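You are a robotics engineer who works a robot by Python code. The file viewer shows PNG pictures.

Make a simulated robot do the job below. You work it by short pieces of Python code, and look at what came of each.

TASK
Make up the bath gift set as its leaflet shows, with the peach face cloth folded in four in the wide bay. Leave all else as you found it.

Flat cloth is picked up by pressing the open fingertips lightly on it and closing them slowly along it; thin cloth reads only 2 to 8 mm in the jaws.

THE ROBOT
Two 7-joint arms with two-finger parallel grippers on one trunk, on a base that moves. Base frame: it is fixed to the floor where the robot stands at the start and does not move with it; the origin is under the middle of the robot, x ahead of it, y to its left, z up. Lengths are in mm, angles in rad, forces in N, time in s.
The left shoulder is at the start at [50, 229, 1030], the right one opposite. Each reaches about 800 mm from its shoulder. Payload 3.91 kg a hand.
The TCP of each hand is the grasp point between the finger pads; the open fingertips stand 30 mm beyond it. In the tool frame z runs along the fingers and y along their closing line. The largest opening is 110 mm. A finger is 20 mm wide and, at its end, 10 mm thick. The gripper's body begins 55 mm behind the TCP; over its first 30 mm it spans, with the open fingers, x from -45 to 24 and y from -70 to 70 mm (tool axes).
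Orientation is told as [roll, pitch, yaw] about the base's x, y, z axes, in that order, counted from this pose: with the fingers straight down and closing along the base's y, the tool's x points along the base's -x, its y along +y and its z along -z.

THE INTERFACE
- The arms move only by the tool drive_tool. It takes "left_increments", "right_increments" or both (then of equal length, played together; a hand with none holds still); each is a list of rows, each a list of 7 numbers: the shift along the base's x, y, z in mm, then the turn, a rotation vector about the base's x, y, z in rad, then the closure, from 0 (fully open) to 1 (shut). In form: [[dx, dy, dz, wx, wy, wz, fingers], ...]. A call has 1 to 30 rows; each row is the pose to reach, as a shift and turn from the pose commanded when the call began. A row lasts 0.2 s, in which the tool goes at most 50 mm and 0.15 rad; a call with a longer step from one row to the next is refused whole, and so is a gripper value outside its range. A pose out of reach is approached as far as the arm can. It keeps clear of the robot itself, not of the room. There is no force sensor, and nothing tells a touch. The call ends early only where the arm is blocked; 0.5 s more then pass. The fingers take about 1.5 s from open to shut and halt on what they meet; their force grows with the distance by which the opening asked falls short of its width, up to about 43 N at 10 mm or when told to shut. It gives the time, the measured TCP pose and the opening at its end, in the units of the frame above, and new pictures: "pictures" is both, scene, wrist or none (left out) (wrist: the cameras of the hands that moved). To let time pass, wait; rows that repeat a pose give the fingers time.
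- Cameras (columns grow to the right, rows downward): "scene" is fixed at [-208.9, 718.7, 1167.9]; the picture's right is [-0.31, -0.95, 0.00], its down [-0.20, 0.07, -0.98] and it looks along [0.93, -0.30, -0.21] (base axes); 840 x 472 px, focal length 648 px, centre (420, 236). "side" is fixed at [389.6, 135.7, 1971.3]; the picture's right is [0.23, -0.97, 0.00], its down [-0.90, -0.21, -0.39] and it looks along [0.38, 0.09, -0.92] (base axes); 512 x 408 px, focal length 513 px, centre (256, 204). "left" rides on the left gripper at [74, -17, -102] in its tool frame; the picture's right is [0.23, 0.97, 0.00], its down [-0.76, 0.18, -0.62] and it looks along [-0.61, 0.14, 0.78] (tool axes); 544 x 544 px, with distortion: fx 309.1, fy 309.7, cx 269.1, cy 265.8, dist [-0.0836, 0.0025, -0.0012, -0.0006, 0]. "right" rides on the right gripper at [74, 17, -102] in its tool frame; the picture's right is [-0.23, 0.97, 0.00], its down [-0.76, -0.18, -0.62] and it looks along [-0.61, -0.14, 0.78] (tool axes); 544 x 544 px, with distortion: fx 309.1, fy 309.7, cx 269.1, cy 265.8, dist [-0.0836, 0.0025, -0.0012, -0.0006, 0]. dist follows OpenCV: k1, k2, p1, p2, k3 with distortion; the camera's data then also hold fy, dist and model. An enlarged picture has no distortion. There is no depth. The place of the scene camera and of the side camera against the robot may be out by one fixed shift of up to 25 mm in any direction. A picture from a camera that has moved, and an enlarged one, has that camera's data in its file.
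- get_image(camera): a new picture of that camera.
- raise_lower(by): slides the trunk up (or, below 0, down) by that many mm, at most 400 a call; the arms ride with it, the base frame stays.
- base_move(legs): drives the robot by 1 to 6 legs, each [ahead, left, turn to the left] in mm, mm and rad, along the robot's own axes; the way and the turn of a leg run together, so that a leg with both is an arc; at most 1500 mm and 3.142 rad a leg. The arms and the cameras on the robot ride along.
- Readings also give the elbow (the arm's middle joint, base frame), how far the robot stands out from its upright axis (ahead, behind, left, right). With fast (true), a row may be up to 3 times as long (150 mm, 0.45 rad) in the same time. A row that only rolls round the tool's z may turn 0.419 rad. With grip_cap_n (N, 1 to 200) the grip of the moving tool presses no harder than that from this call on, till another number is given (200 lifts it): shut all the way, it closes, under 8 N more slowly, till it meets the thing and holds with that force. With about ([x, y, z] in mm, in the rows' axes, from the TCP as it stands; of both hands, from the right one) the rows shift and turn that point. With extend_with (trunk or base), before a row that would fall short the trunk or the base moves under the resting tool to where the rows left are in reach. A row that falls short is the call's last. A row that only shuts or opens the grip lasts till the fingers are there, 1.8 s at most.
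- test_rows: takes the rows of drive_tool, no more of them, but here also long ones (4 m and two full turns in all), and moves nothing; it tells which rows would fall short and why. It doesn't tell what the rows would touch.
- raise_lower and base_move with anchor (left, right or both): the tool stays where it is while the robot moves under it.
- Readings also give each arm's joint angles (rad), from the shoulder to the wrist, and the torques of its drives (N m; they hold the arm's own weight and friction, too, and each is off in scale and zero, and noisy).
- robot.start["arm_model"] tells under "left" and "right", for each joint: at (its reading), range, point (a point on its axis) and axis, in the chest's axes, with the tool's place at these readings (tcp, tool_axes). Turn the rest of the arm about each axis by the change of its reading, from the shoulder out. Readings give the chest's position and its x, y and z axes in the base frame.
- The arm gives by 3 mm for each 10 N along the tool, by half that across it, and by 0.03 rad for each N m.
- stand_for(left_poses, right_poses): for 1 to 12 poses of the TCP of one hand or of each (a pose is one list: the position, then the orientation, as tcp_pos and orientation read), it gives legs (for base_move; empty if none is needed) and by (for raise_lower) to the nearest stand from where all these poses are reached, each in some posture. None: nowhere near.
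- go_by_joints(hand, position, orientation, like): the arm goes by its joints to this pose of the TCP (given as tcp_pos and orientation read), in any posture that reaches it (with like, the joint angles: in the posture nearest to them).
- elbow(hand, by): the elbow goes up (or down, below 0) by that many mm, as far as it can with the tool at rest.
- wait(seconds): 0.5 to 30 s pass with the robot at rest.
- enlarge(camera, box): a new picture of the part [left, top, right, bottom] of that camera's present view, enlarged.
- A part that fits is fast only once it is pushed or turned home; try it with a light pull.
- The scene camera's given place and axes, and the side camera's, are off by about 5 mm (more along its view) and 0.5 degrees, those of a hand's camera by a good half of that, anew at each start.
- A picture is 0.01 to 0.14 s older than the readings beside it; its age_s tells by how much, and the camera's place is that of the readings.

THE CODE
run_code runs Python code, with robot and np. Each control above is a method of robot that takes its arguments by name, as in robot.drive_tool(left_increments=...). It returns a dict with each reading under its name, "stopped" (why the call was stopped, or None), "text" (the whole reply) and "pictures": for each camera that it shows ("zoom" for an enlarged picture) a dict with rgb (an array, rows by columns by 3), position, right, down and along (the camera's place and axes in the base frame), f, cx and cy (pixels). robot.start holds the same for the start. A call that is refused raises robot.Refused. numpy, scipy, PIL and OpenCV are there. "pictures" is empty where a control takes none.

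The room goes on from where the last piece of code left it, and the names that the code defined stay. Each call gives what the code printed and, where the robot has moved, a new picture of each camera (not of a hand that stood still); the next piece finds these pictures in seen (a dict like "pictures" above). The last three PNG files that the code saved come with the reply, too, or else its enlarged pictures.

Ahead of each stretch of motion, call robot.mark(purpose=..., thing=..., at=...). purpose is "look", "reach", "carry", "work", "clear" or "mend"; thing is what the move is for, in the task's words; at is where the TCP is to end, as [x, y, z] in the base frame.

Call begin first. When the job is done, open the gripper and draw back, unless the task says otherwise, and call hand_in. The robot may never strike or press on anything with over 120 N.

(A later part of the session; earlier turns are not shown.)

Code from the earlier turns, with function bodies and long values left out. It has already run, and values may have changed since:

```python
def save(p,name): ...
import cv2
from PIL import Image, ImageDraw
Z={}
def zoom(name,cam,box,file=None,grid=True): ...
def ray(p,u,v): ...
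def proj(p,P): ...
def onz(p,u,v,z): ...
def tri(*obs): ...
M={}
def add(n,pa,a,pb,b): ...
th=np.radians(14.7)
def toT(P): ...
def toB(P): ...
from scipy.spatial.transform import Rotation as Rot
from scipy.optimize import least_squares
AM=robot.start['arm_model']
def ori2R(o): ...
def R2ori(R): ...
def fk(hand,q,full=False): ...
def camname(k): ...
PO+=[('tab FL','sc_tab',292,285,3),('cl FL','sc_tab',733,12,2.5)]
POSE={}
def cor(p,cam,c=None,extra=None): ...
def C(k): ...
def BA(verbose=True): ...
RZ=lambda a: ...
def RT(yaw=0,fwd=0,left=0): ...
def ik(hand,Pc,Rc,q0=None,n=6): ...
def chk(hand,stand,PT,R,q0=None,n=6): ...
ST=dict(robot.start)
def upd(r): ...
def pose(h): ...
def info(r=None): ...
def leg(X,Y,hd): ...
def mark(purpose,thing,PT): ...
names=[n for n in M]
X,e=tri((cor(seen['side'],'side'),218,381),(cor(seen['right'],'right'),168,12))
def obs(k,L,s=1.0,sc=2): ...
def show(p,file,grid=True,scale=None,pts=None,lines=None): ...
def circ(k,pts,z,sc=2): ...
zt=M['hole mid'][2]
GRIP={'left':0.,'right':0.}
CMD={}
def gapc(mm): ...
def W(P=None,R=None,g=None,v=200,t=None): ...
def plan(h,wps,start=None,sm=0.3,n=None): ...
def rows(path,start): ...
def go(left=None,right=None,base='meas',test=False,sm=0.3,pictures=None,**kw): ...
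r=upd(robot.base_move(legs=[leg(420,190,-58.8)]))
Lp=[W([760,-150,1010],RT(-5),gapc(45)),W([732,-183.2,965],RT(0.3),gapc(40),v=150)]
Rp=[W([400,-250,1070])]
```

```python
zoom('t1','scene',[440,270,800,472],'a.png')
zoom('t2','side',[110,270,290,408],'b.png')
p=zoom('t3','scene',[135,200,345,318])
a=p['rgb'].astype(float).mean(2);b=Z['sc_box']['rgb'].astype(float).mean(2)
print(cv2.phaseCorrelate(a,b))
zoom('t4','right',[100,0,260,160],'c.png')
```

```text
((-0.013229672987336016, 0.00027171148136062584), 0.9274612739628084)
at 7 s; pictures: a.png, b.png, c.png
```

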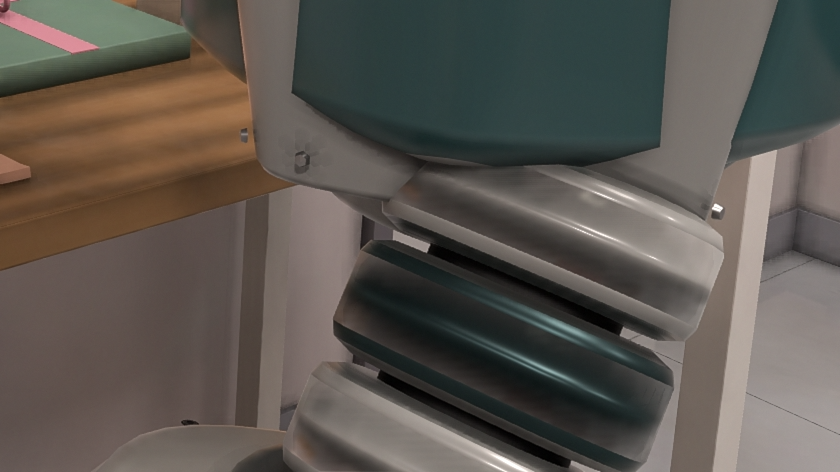

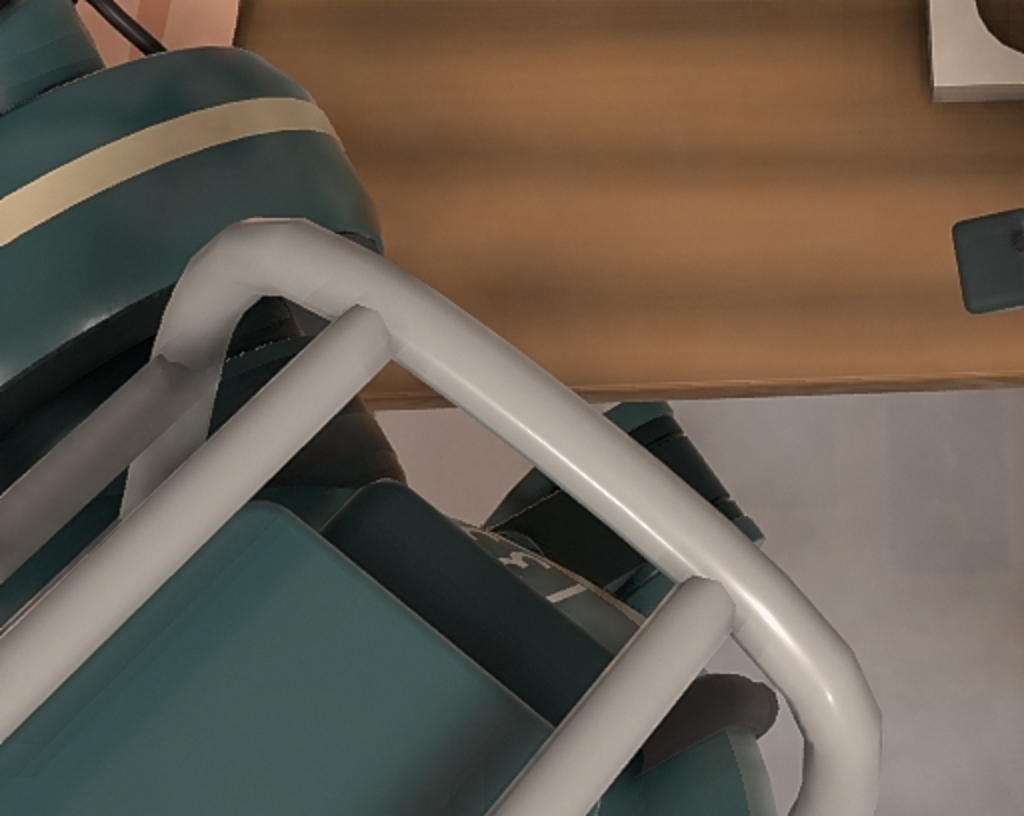

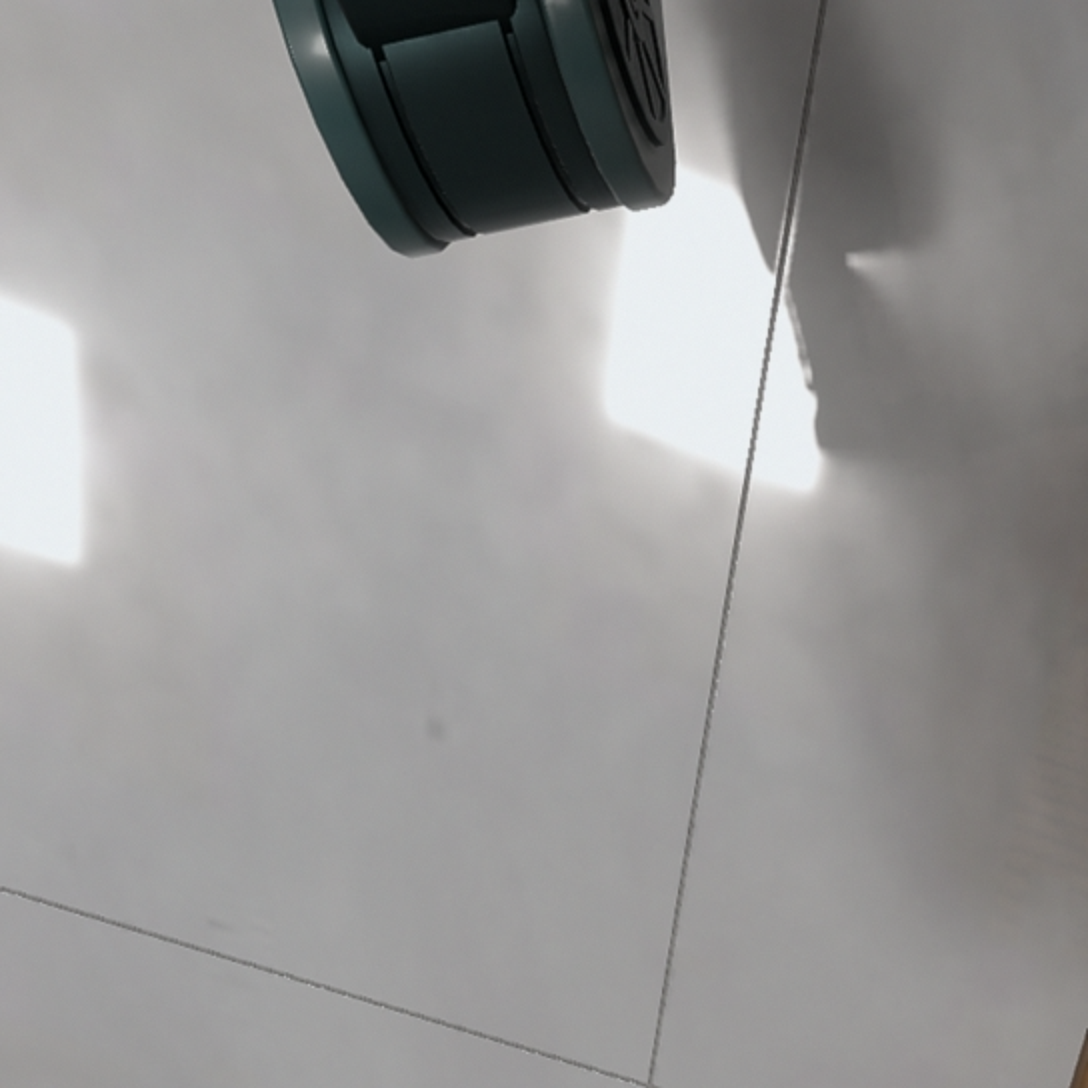

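```python
def chest():
    return np.array(ST['chest position'],float),np.array(ST['chest axes'],float).T
def fkT(h,q,dz=0):
    c,Rc=chest(); p,R,P,AX=fk(h,q,True); c=c+[0,0,dz]
    return toT(c+Rc@p),Rc@R,np.array([toT(c+Rc@x) for x in P])
def ik2(h,PT,R,qi,ez=None,dz=0):
    lo,hi=np.array(AM[h]['range']).T
    def f(q):
        p,Rr,P=fkT(h,q,dz); r=np.r_[p-PT,300*Rot.from_matrix(Rr@R.T).as_rotvec(),0.2*(q-qi)]
        return r if ez is None else np.r_[r,0.02*(P[3][2]-ez)]
    s=least_squares(f,np.clip(qi,lo+.06,hi-.06),bounds=(lo+.05,hi-.05)); return np.linalg.norm(s.fun[:6]),s.x
print(chest())
q0=np.array(ST['left_joint angles'])
for ez in (1130,1180,1230):
    e,q1=ik2('left',np.array([732,-183,1020.]),RT(0.3),np.radians([110,30,-110,85,110,-90,100]),ez,35)
    print(ez,round(e,1),np.degrees(q1).round())
    for s in np.linspace(0,1,9):
        p,R,P=fkT('left',q0+s*(q1-q0),35); print('  ',p,np.round((RZ(-th)@R)[:,2],2),'elb',P[3],'wr',P[5])
```

```text
(array([ 340.9,  284.3, 1030.8]), array([[ 0.7,  0.7,  0. ],
       [-0.7,  0.7, -0. ],
       [-0. ,  0. ,  1. ]]))
1130 0.0 [ 102.   24.  -81.   83.  100. -105.  121.]
   [ 882.3   78.8 1109.4] [-0.  0. -1.] elb [ 849.   373.3 1249.8] wr [ 882.4   78.6 1299.4]
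   [ 927.9  112.4 1089. ] [-0.1 -0.1 -1. ] elb [ 865.3  416.  1188.8] wr [ 949.6  140.8 1275.6]
   [ 952.   117.3 1049. ] [-0.2 -0.3 -0.9] elb [ 883.6  425.2 1121. ] wr [ 997.9  167.8 1226.3]
   [ 953.5   87.7 1006.9] [-0.4 -0.3 -0.9] elb [ 902.9  400.3 1060.6] wr [1023.7  148.8 1172.5]
   [932.6  31.  978.1] [-0.5 -0.3 -0.8] elb [ 919.6  347.  1020.1] wr [1022.2   88.9 1135.3]
   [891.5 -36.9 969.4] [-0.5 -0.2 -0.8] elb [ 928.7  275.5 1007.8] wr [ 989.2    6.  1126.6]
   [837.2 -99.9 978. ] [-0.5 -0.1 -0.9] elb [ 924.6  198.6 1025.8] wr [ 924.7  -77.4 1145.1]
   [ 780.2 -148.9  996.4] [-0.3 -0.  -1. ] elb [ 903.2  128.9 1069.8] wr [ 834.8 -143.  1178.3]
   [ 732. -183. 1020.] [-0. -0. -1.] elb [ 862.3   76.2 1130.5] wr [ 732.1 -182.9 1210. ]
1180 0.0 [114.  24. -98.  83. 111. -94. 118.]
   [ 882.3   78.8 1109.4] [-0.  0. -1.] elb [ 849.   373.3 1249.8] wr [ 882.4   78.6 1299.4]
   [ 926.6  111.3 1087.3] [-0.1 -0.2 -1. ] elb [ 864.1  418.6 1188. ] wr [ 952.7  144.  1272.6]
   [ 947.4  111.2 1046.3] [-0.3 -0.3 -0.9] elb [ 882.7  427.2 1119.5] wr [1001.5  169.5 1218.8]
   [ 943.5   74.2 1006. ] [-0.4 -0.4 -0.8] elb [ 903.4  399.4 1060.8] wr [1024.7  144.  1163. ]
   [915.2  11.7 981.9] [-0.5 -0.3 -0.8] elb [ 921.7  342.4 1026.1] wr [1017.6   76.4 1128.3]
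   [867.  -56.6 977.6] [-0.6 -0.2 -0.8] elb [ 931.4  268.9 1023.5] wr [ 977.4  -10.3 1125.1]
   [ 809.9 -114.5  986.5] [-0.5 -0.1 -0.8] elb [ 926.   194.1 1053.9] wr [ 907.7  -91.  1147.6]
   [ 759.9 -155.6 1000.5] [-0.3 -0.  -0.9] elb [ 900.9  131.3 1110.2] wr [ 820.2 -149.6 1180.5]
   [ 732. -183. 1020.] [-0. -0. -1.] elb [ 854.2   90.2 1180.2] wr [ 732.1 -182.9 1210. ]
1230 0.0 [ 125.   21. -115.   83.  124.  -84.  113.]
   [ 882.3   78.8 1109.4] [-0.  0. -1.] elb [ 849.   373.3 1249.8] wr [ 882.4   78.6 1299.4]
   [ 924.7  109.8 1084.3] [-0.2 -0.2 -1. ] elb [ 863.8  421.1 1185.2] wr [ 957.   147.4 1267.7]
   [ 940.7  102.8 1041.6] [-0.3 -0.3 -0.9] elb [ 883.5  427.7 1114.1] wr [1006.   169.4 1207.1]
   [ 928.7   56.3 1003.8] [-0.5 -0.4 -0.8] elb [ 905.8  394.1 1056.4] wr [1024.8  133.7 1148.2]
   [889.7 -12.5 985.5] [-0.6 -0.4 -0.7] elb [ 924.9  330.5 1028.4] wr [1008.7   55.7 1116.9]
   [831.5 -79.8 985.5] [-0.7 -0.2 -0.7] elb [ 932.9  253.4 1038. ] wr [ 957.8  -34.8 1120. ]
   [ 771.7 -130.1  992.6] [-0.6 -0.1 -0.8] elb [ 922.3  180.6 1082.9] wr [ 881.8 -110.5 1146.2]
   [ 733.  -162.2 1000.6] [-0.3 -0.  -0.9] elb [ 888.5  126.8 1152.3] wr [ 799.8 -159.3 1178.5]
   [ 732. -183. 1020.] [-0. -0. -1.] elb [ 830.6  100.5 1229.7] wr [ 732.1 -182.9 1210. ]
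at 7 s; pictures: none, as the robot has not moved
```

```python
mark('mend','trunk clear of the table edge',pose('left')[0]+[0,0,35])
r=upd(robot.raise_lower(by=35));info(r)
mark('reach','divider',[732,-183,902])
if not r.get('stopped'):
    r=go(left=[W(g=gapc(40),t=1.0)],right=[W([400,-250,1090])],pictures='none')
    r=upd(robot.go_by_joints(hand='left',position=[float(x) for x in toB([732,-183,1005])],orientation=[float(x) for x in R2ori(RT(0.3))],like=[float(x) for x in np.radians([114,24,-98,83,111,-94,118])]));info(r)
```

```text
t 7.9 base T [403.  187.3] -58.6 chest z 1064.4 out [405.0, 295.0, 551.0, 320.0]
left [ 882.4   78.6 1108.7] z [0.0, 0.0, -1.0] yaw -58.76 gap 110.0 q [ -1. 125.  24. 107. 130. -97.  28.] elb [ 849.7  371.1 1250. ]
right [ 601.2 -102.5 1119.4] z [-0.0, -0.001, -1.0] yaw -58.88 gap 109.9 q [114.   9. -72.  89. -65. 110. -91.] elb [ 351.2 -227.7 1195.9]
t 9.8 base T [403.  187.3] -58.6 chest z 1065.2 out [422.0, 295.0, 552.0, 526.0]
left [ 882.8   78.9 1109.1] z [-0.003, -0.002, -1.0] yaw -58.93 gap 39.8 q [ -1. 125.  24. 107. 130. -97.  28.] elb [ 846.8  373.6 1249.3]
right [ 401.1 -250.1 1090.4] z [0.003, 0.002, -1.0] yaw -58.82 gap 109.9 q [ 125.   53.  -92.  108.  -61.  107. -120.] elb [ 116.7 -238.9 1181.3]
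t 14.1 base T [403.  187.3] -58.6 chest z 1064.8 out [549.0, 295.0, 403.0, 526.0]
left [ 730.6 -183.9 1004.4] z [0.001, 0.002, -1.0] yaw 0.43 gap 39.8 q [110.  25. -95.  85. 108. -95. 119.] elb [ 859.3   84.3 1162. ]
right [ 401.3 -249.8 1090.5] z [0.001, -0.0, -1.0] yaw -58.87 gap 109.9 q [ 125.   53.  -92.  108.  -61.  107. -120.] elb [ 119.  -237.3 1179.6]
at 14 s; pictures: scene, right, left, side
```

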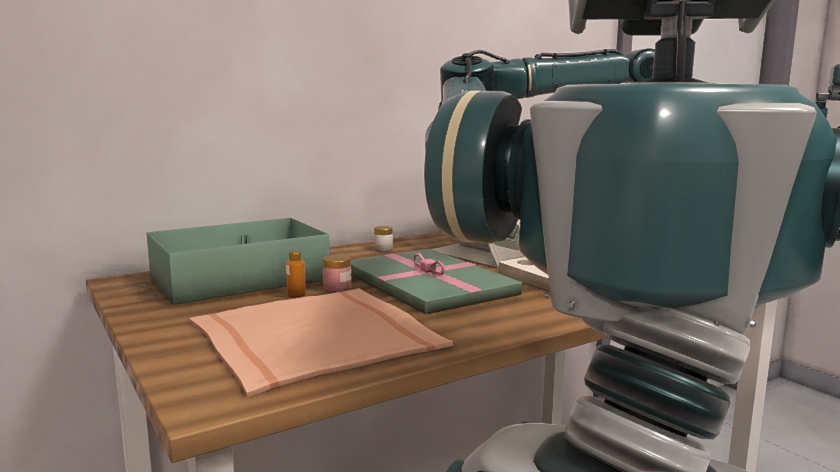

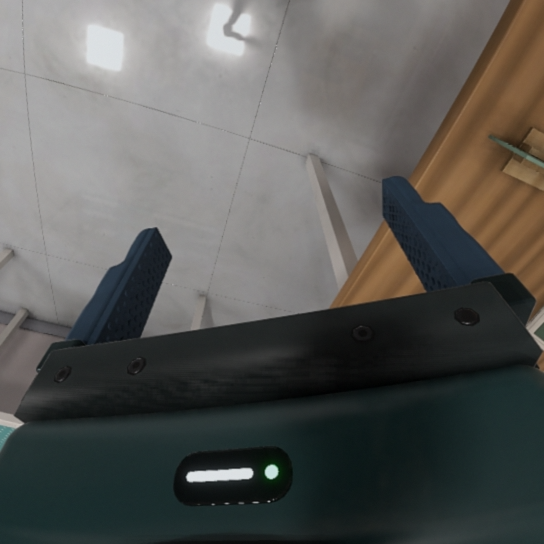

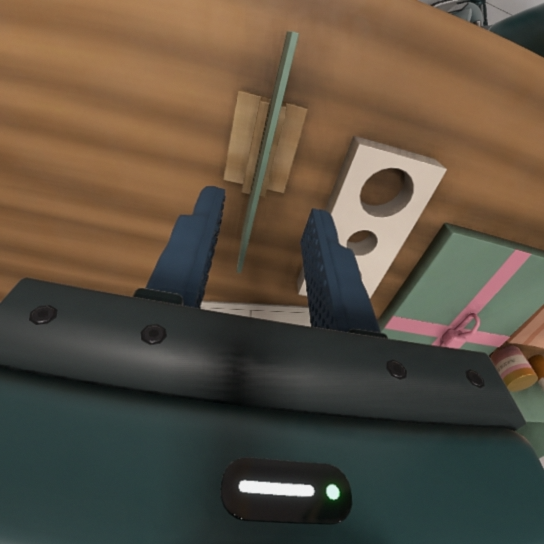

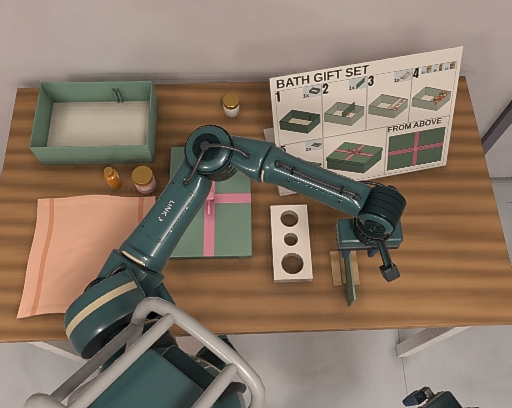

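```python
zoom('lw2_div','left',[190,15,470,295]);POSE['lw2_div']='L2'
show(C('lw2_div'),'a.png',pts=[M[n] for n in M])
zoom('lw2_dn','left',[245,15,335,105]);POSE['lw2_dn']='L2'
show(C('lw2_dn'),'b.png',pts=[M[n] for n in M])
zoom('lw2_df','left',[200,200,290,290]);POSE['lw2_df']='L2'
show(C('lw2_df'),'c.png',pts=[M[n] for n in M])
```

```text
at 14 s; pictures: a.png, b.png, c.png
```

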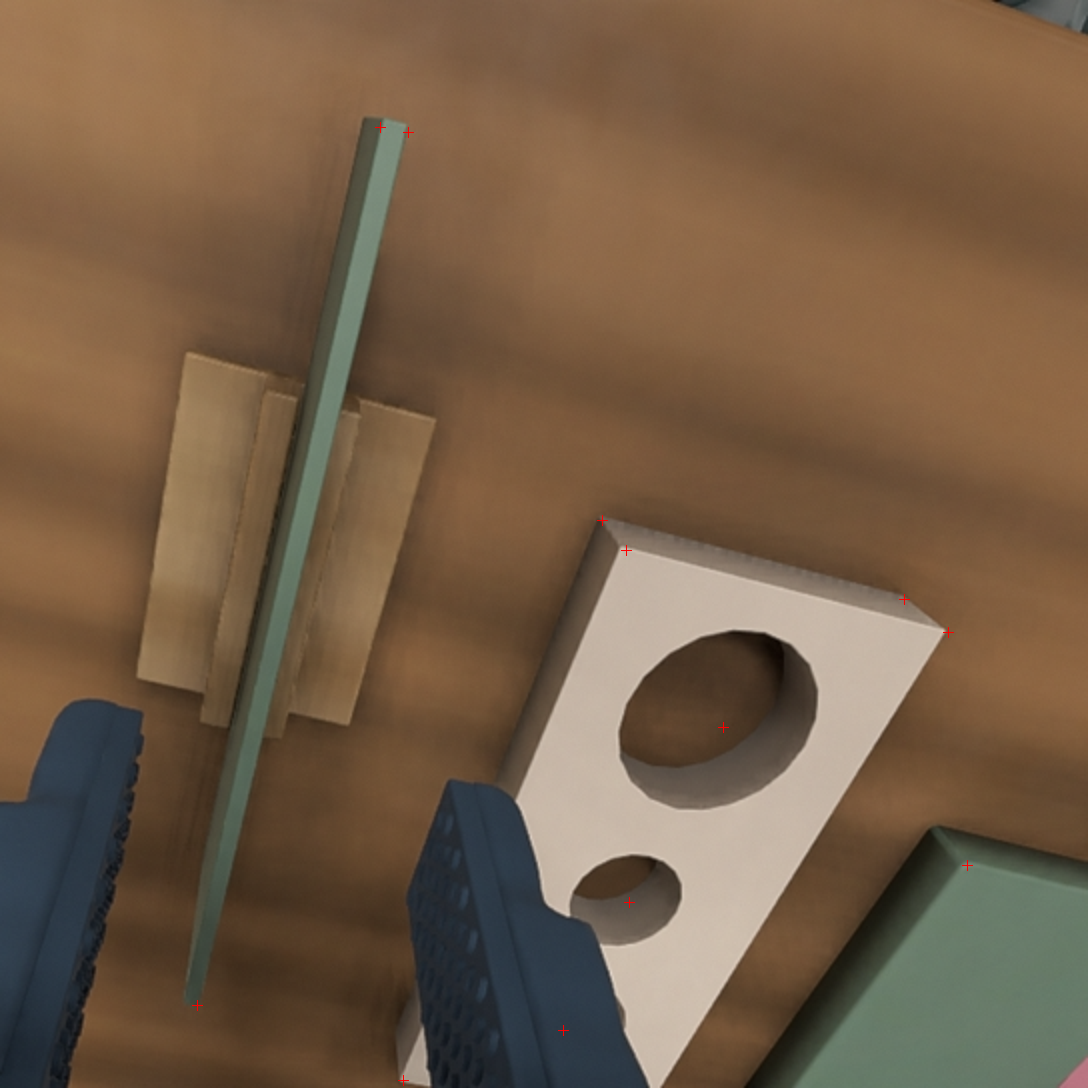

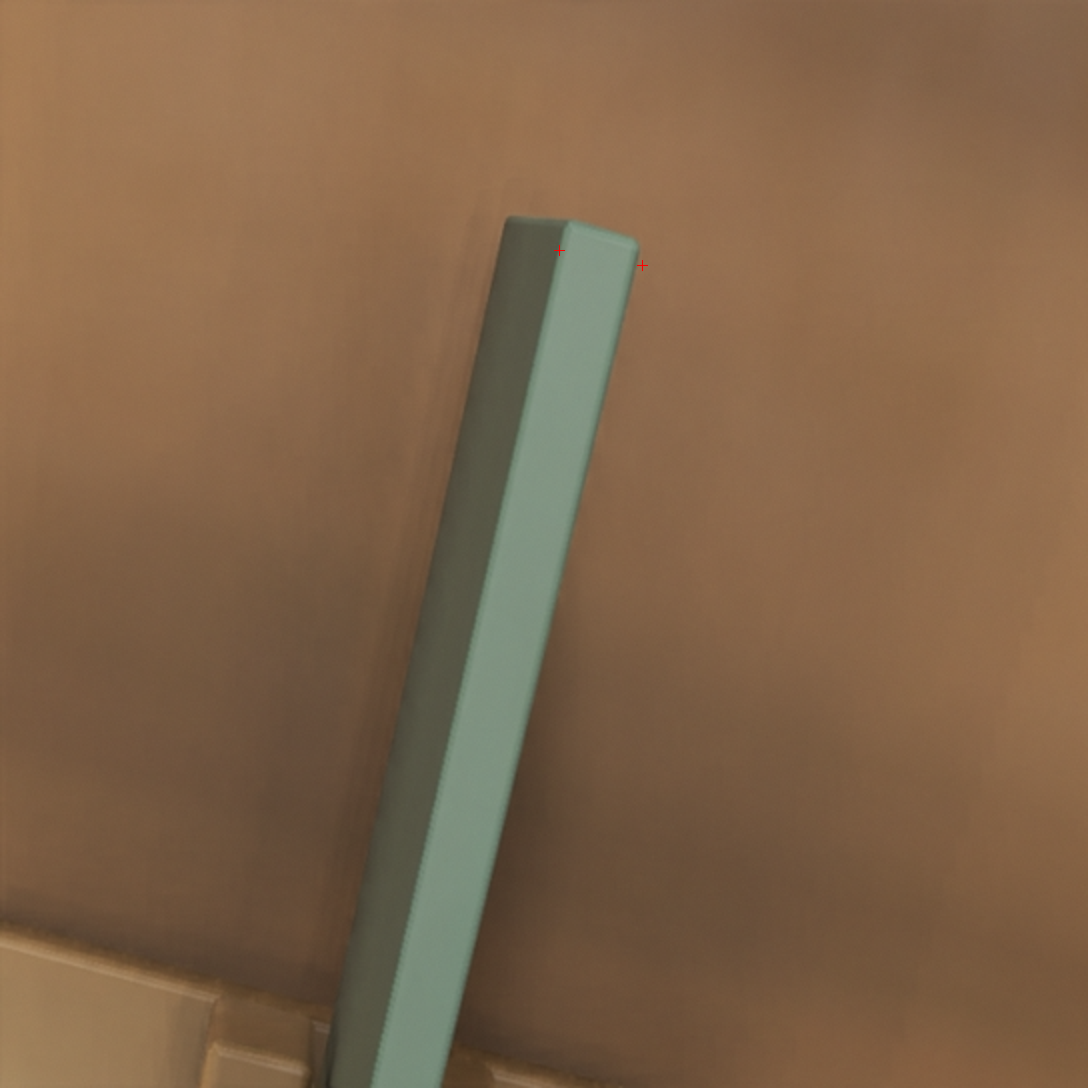

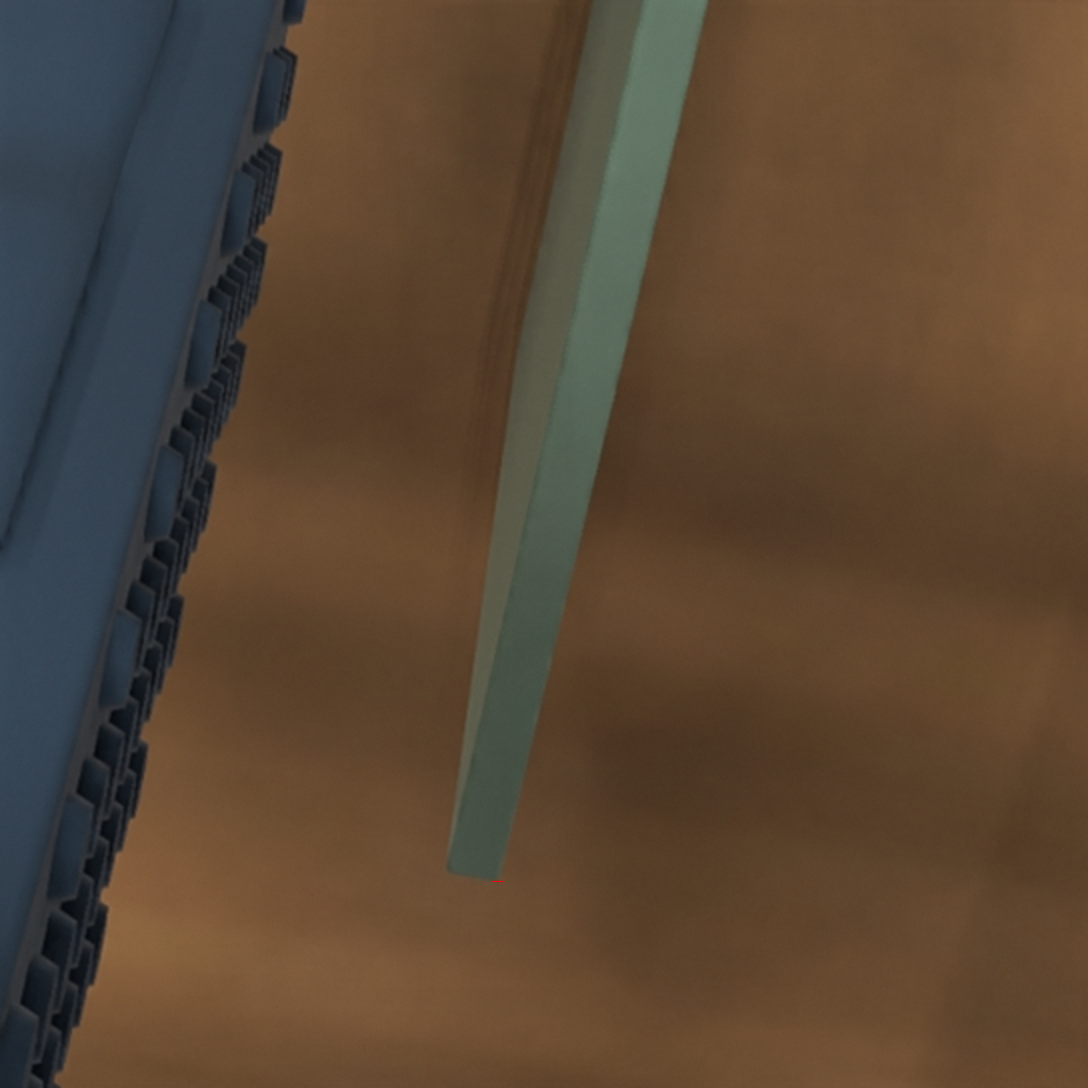

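```python
obs('lw2_dn',[('div near top',604,230)],3); obs('lw2_df',[('div far top',472,876)],3)
obs('lw2_div',[('ins FR',621,545),('ins FR bot',599,516),('ins FL',946,629),('ins FL bot',902,594),('ins BR',398,1079),('hole mid',625,902),('lid FR',962,860)])
BA()
a,b=toT(M['div near top']),toT(M['div far top']);print(a,b,np.linalg.norm(a-b),np.degrees(np.arctan2(*(b-a)[[1,0]])))
yd=np.degrees(np.arctan2(*(b-a)[[1,0]])); u=(b-a)/np.linalg.norm(b-a); G=a+u*70; G[2]=a[2]+4
print(G)
mark('reach','divider',G)
r=go([W(G+[0,0,40],RT(yd),gapc(26),v=160),W(G,v=90)],pictures='wrist')
```

```text
scene [ 10.   -2.1 -14.4  -5.3   3.3  -3.9]
side [ 12.6  -0.5 -20.3   3.2   2.    1.4]
left [ 1.4 -0.1  0.8 -1.5  0.3 -4.9]
right [-0.3 -0.7 -0.8  2.4 -0.8  1.2]
L1 [ 0.3 -0.5  0.3 -0.9 -0.4 -0.1]
L2 [ 0.2  0.5 -0.3  0.4 -0.  -0.2]
R1 [-0.1  0.1  0.   0.3  0.2 -0.2]
[ 657.5 -185.   896.8] [ 835.7 -184.2  897. ] 178.14888017818362 0.25850188813511893
[ 727.5 -184.7  900.8]
t 16.2 base T [403.  187.3] -58.6 chest z 1065.2 out [548.0, 295.0, 409.0, 526.0]
left [ 728.4 -184.4  901.1] z [-0.004, -0.002, -1.0] yaw 0.37 gap 26.0 q [ 101.   25. -101.   90.  100.  -84.  122.] elb [ 867.3   80.4 1120.7]
right [ 401.3 -249.8 1090.5] z [0.001, -0.0, -1.0] yaw -58.87 gap 109.9 q [ 125.   53.  -92.  108.  -61.  107. -120.] elb [ 118.  -235.9 1182.9]
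at 16 s; pictures: scene, left, side
```

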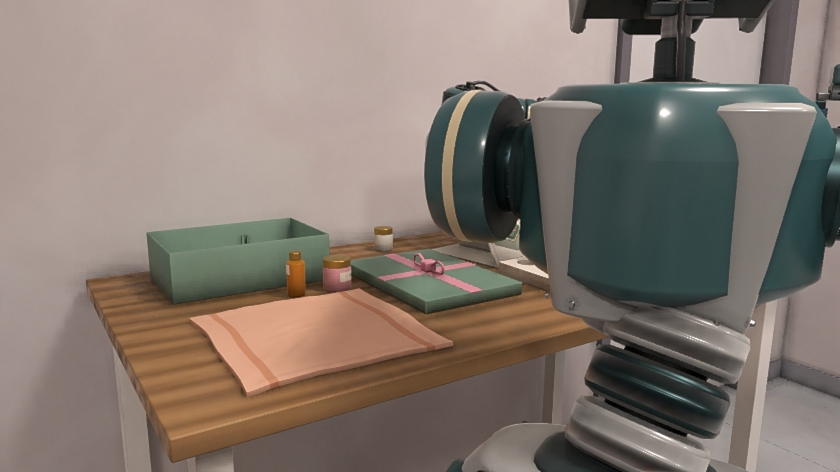

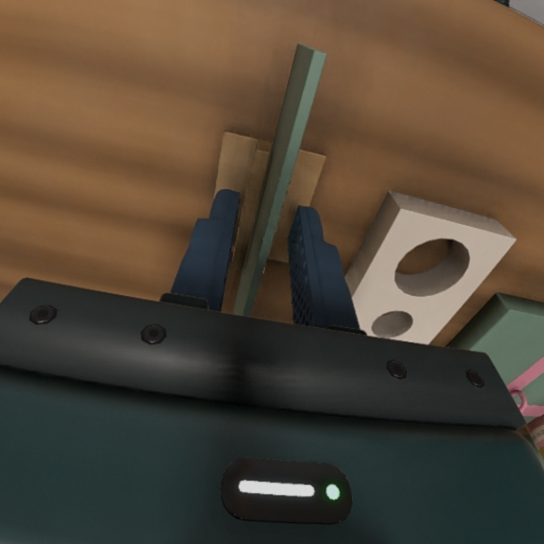

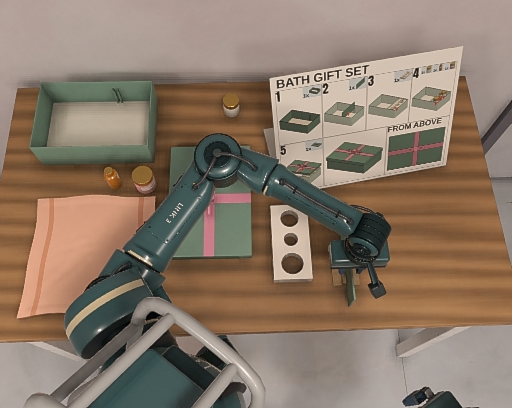

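```python
zoom('lw3_dn','left',[260,20,360,120],'a.png');POSE['lw3_dn']='L3'
zoom('lw3_ins','left',[340,170,530,360],'b.png');POSE['lw3_ins']='L3'
def grip(h,g,cap=None,n=1,pictures='none'):
    kw={} if cap is None else dict(grip_cap_n=cap)
    r=upd(robot.drive_tool(**{h+'_increments':[[0,0,0,0,0,0,g]]*n},pictures=pictures,**kw)); GRIP[h]=g
    print(h,'gap',ST[h+'_finger_gap'],r.get('stopped')); return r
grip('left',1.0,cap=40)
P0,Rg=pose('left');print(P0)
carry=[W(P0+[0,0,50],v=120),W([820,50,995],v=220),W([1060,330,997],RT(-0.45),v=220),W([1105,359,992],v=120)]
go(carry,test=True)
zoom('lw3_dn2','left',[260,20,360,120],'c.png')
```

```text
left gap 3.1 None
[ 728.4 -184.4  901.2]
21 rows; every row is in reach
at 17 s; pictures: scene, left, side, a.png, b.png, c.png
```

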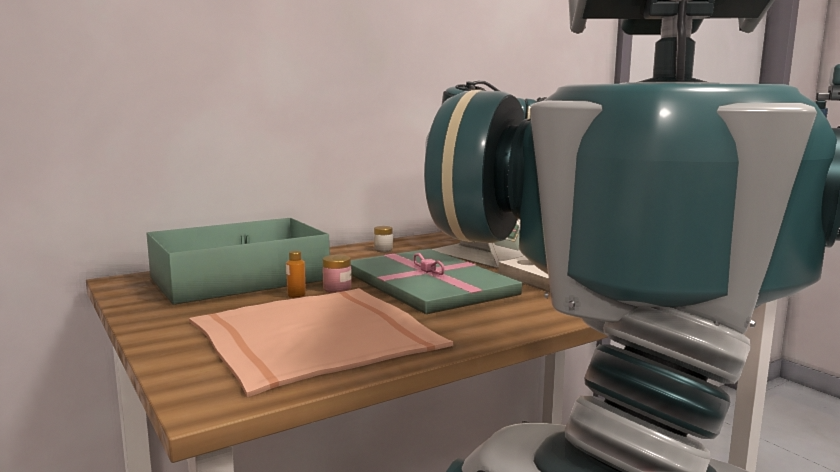

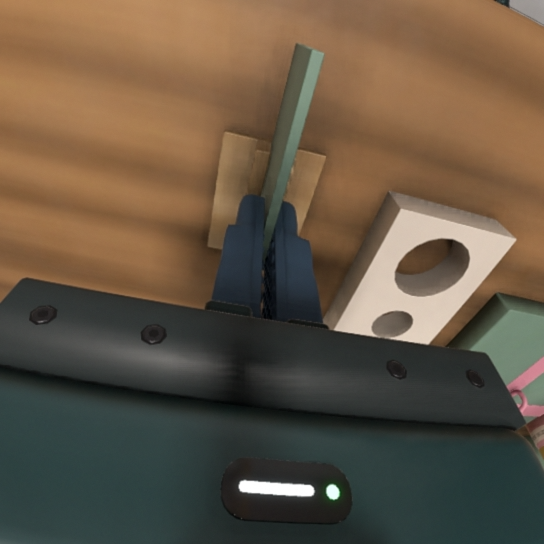

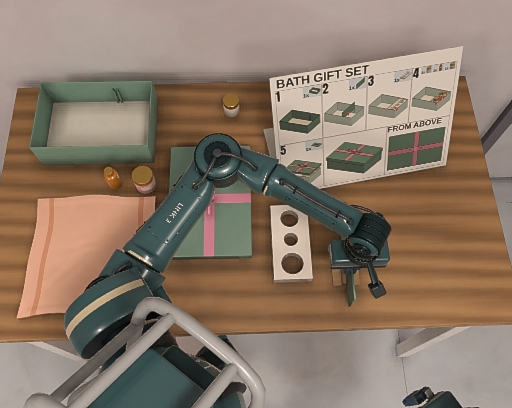

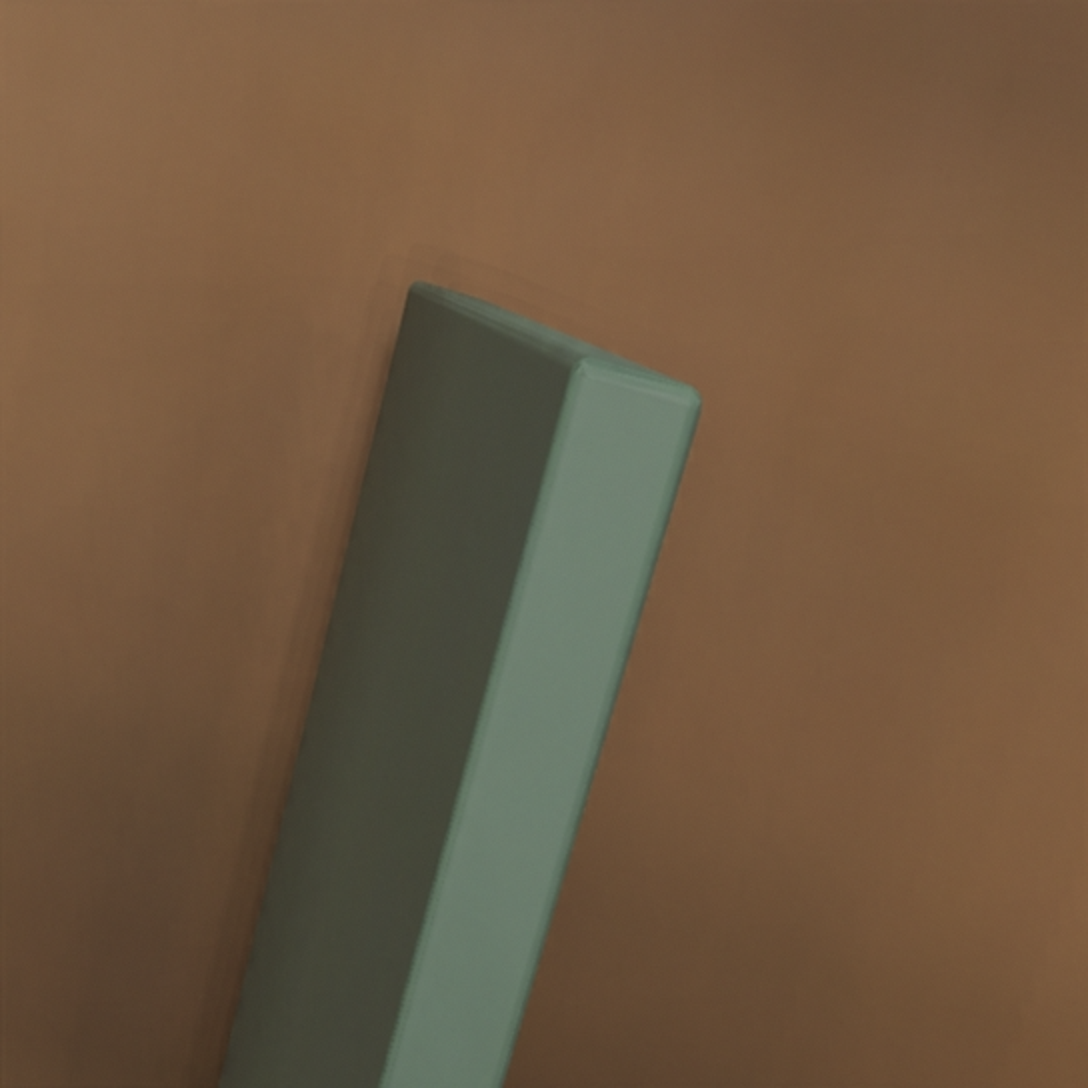

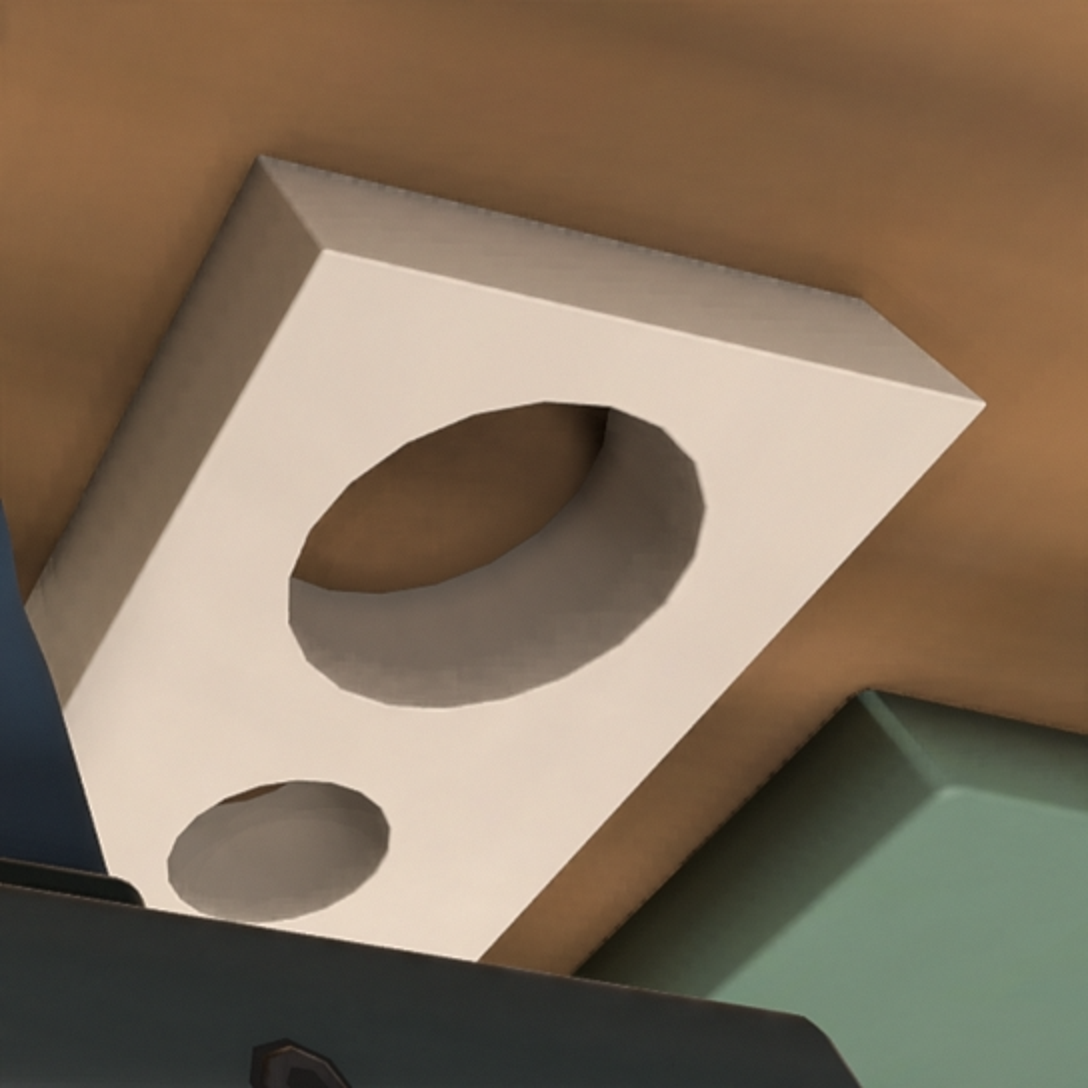

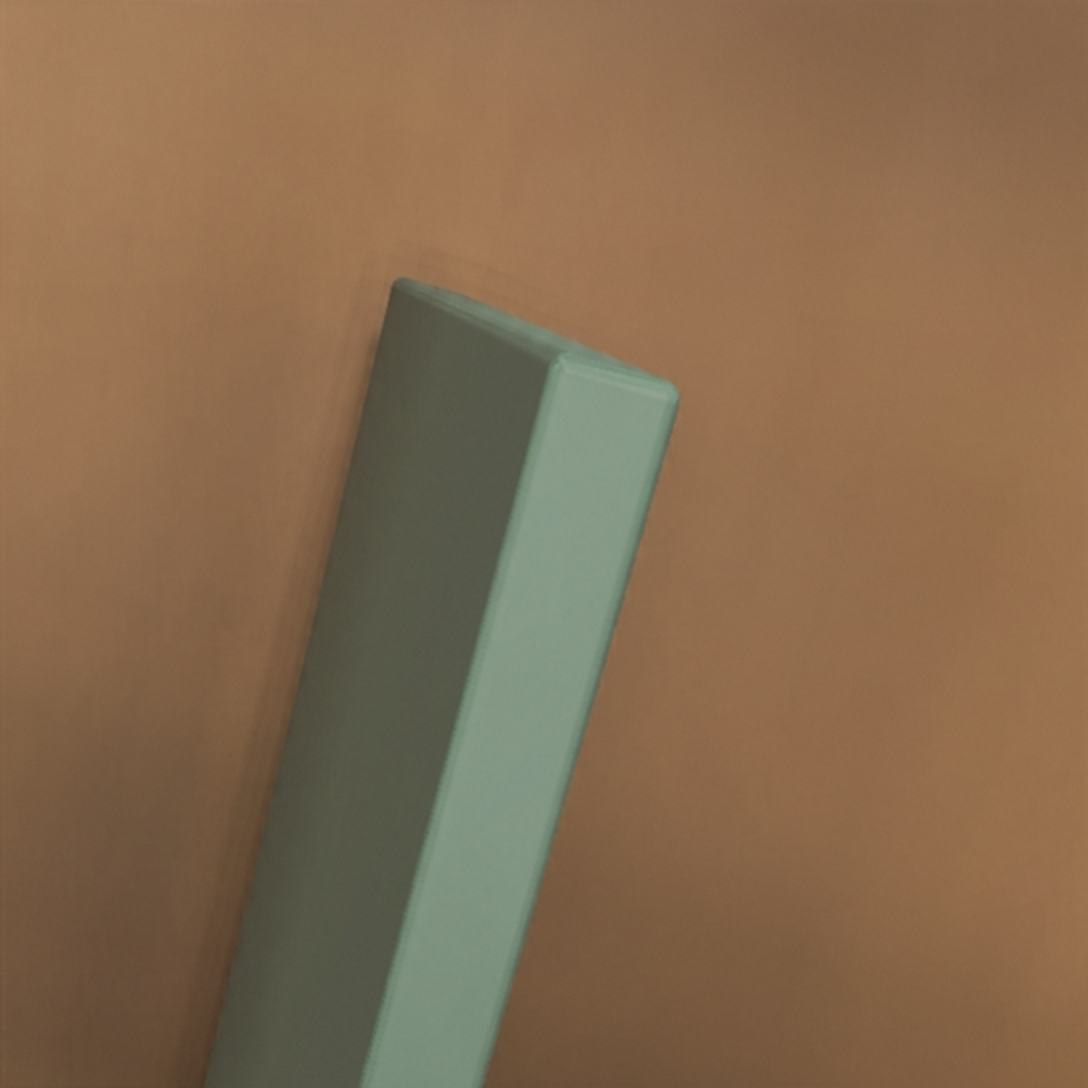

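```python
obs('lw3_dn',[('div near top',640,378),('div near bot',440,289)],4)
obs('lw3_ins',[('ins FR',325,249),('ins FR bot',258,154),('ins FL',987,404),('ins FL bot',862,297)],1.5)
Rbox=RZ(np.radians(-0.71))@Rg
mark('carry','divider',[1105,359,898])
carry=[W(P0+[0,0,50],v=120),W([820,50,995],v=220),W([1060,330,997],Rbox,v=220),W([1105,359,990],v=120)]
r=go(carry,pictures='none')
```

```text
t 21.6 base T [403.  187.3] -58.6 chest z 1065.7 out [422.0, 295.0, 742.0, 526.0]
left [1106.2  360.6  989.3] z [-0.005, -0.002, -1.0] yaw -0.83 gap 3.1 q [  68.  109.  -57.   76.   94. -104.   28.] elb [ 838.4  480.  1107.3]
right [ 401.3 -249.8 1090.5] z [0.001, -0.0, -1.0] yaw -58.87 gap 109.9 q [ 125.   53.  -92.  108.  -61.  107. -120.] elb [ 119.9 -237.6 1183.3]
at 22 s; pictures: scene, left, side
```

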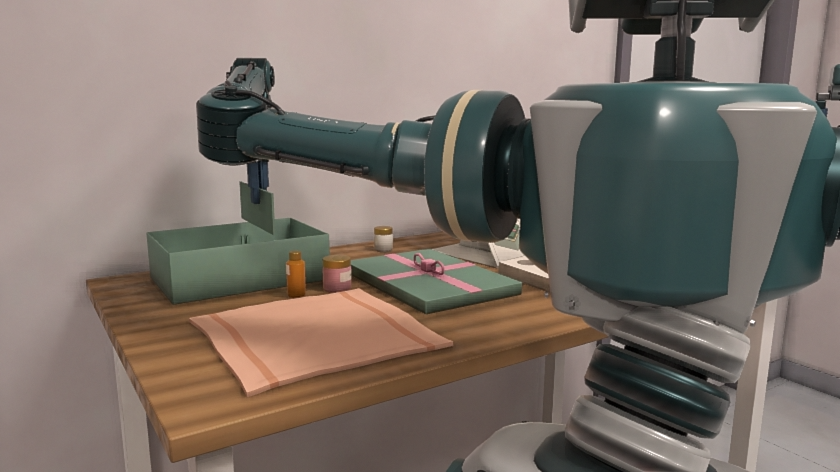

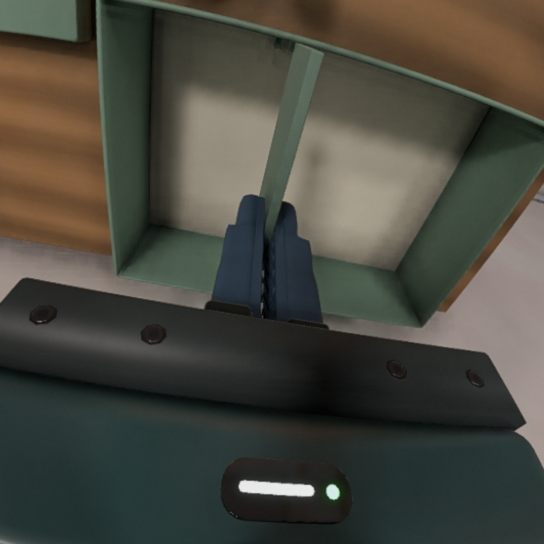

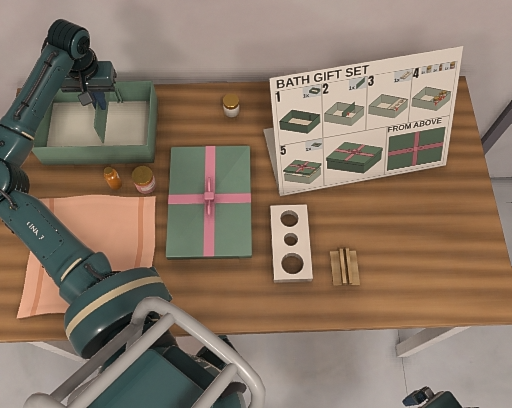

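```python
zoom('lw4_dn','left',[250,5,350,105],'a.png');POSE['lw4_dn']='L4'
zoom('sd4','side',[70,75,160,160],'b.png')
zoom('sc4','scene',[190,175,335,257],'c.png')
```

```text
at 22 s; pictures: a.png, b.png, c.png
```

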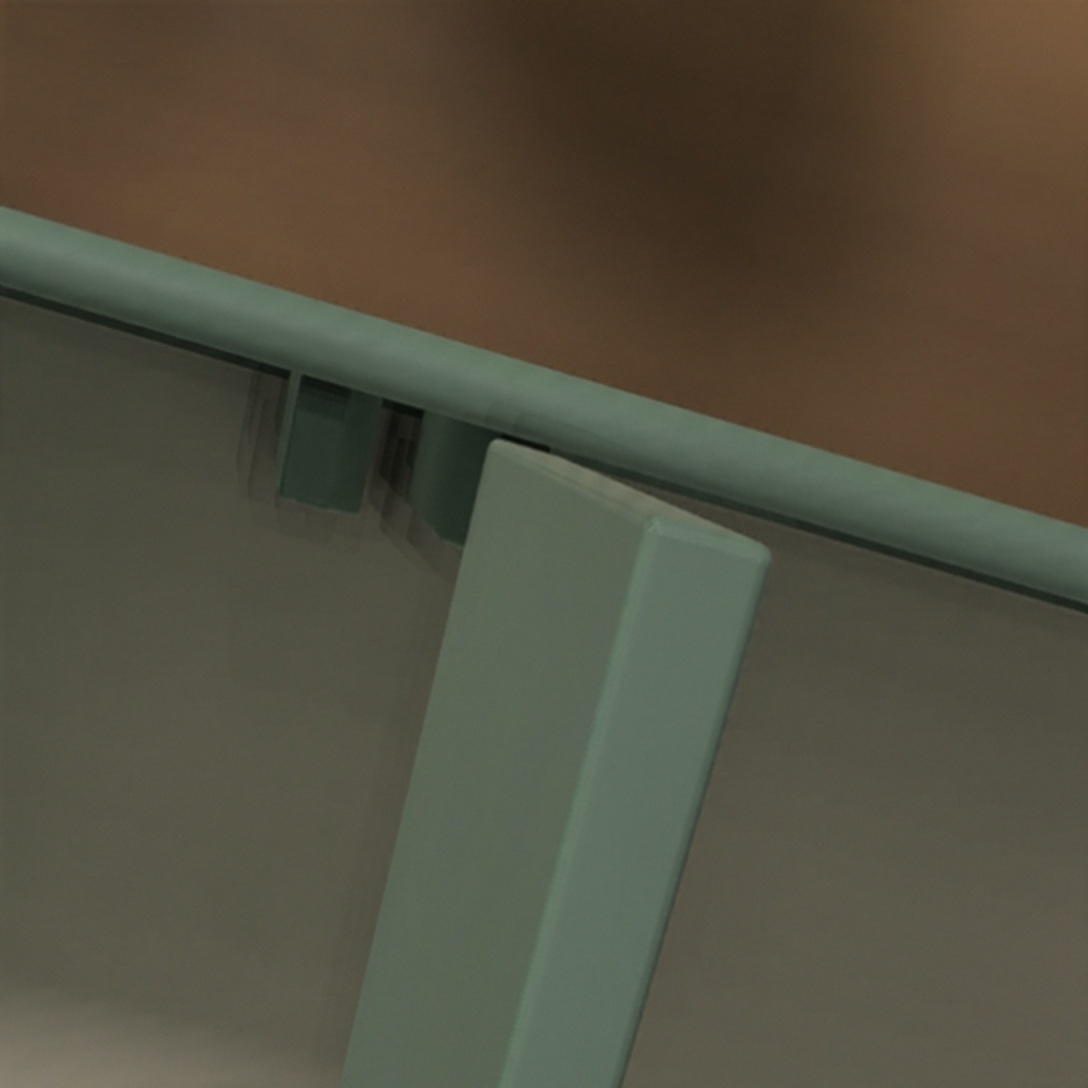

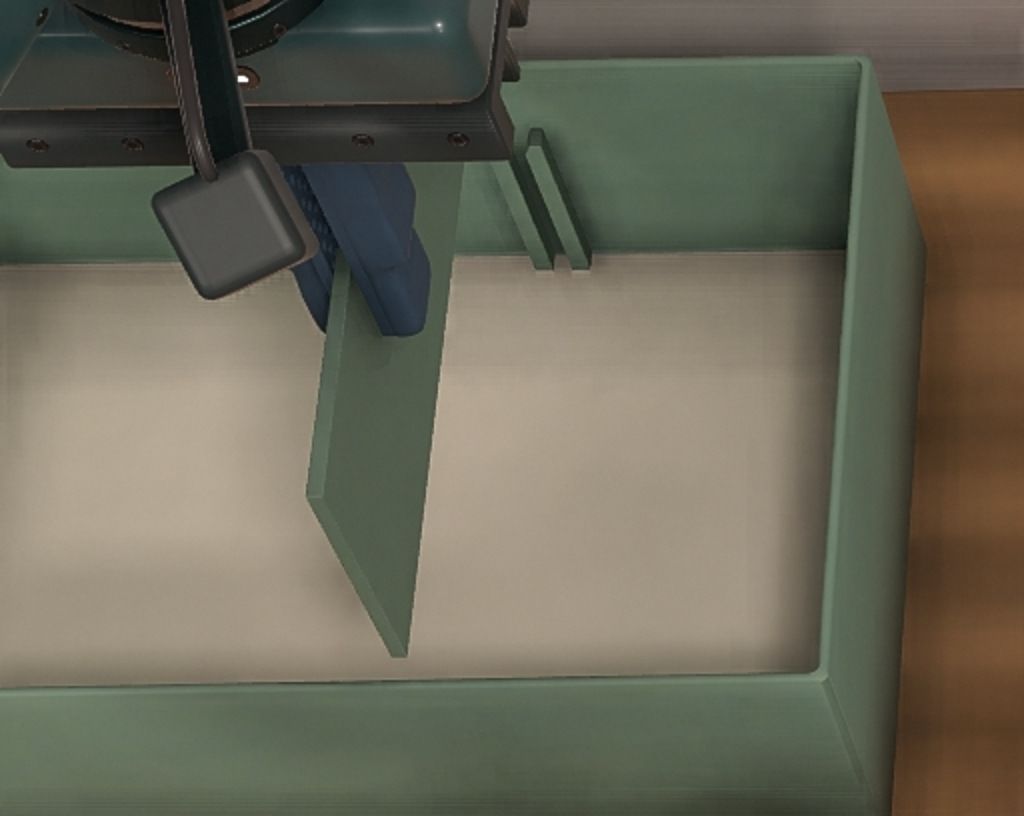

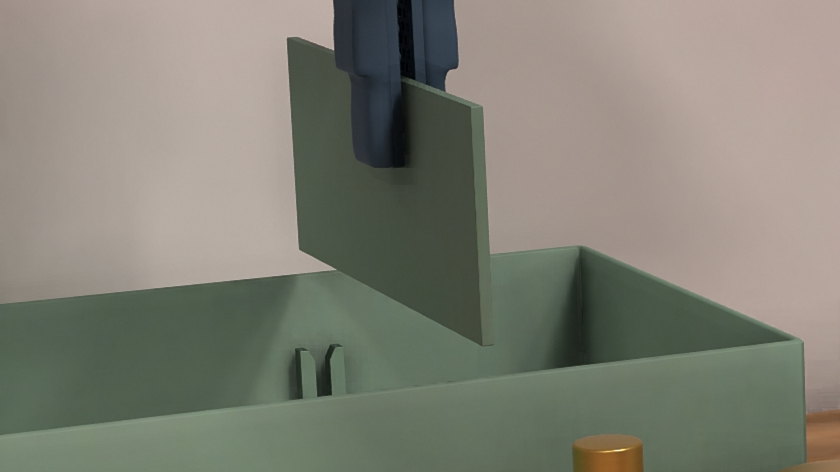

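```python
zoom('lw4_r','left',[60,0,360,300],'a.png');POSE['lw4_r']='L4'
zoom('lw4_l','left',[290,80,544,334],'b.png');POSE['lw4_l']='L4'
zoom('lw4_br','left',[85,205,175,295],'c.png');POSE['lw4_br']='L4'
```

```text
at 22 s; pictures: a.png, b.png, c.png
```

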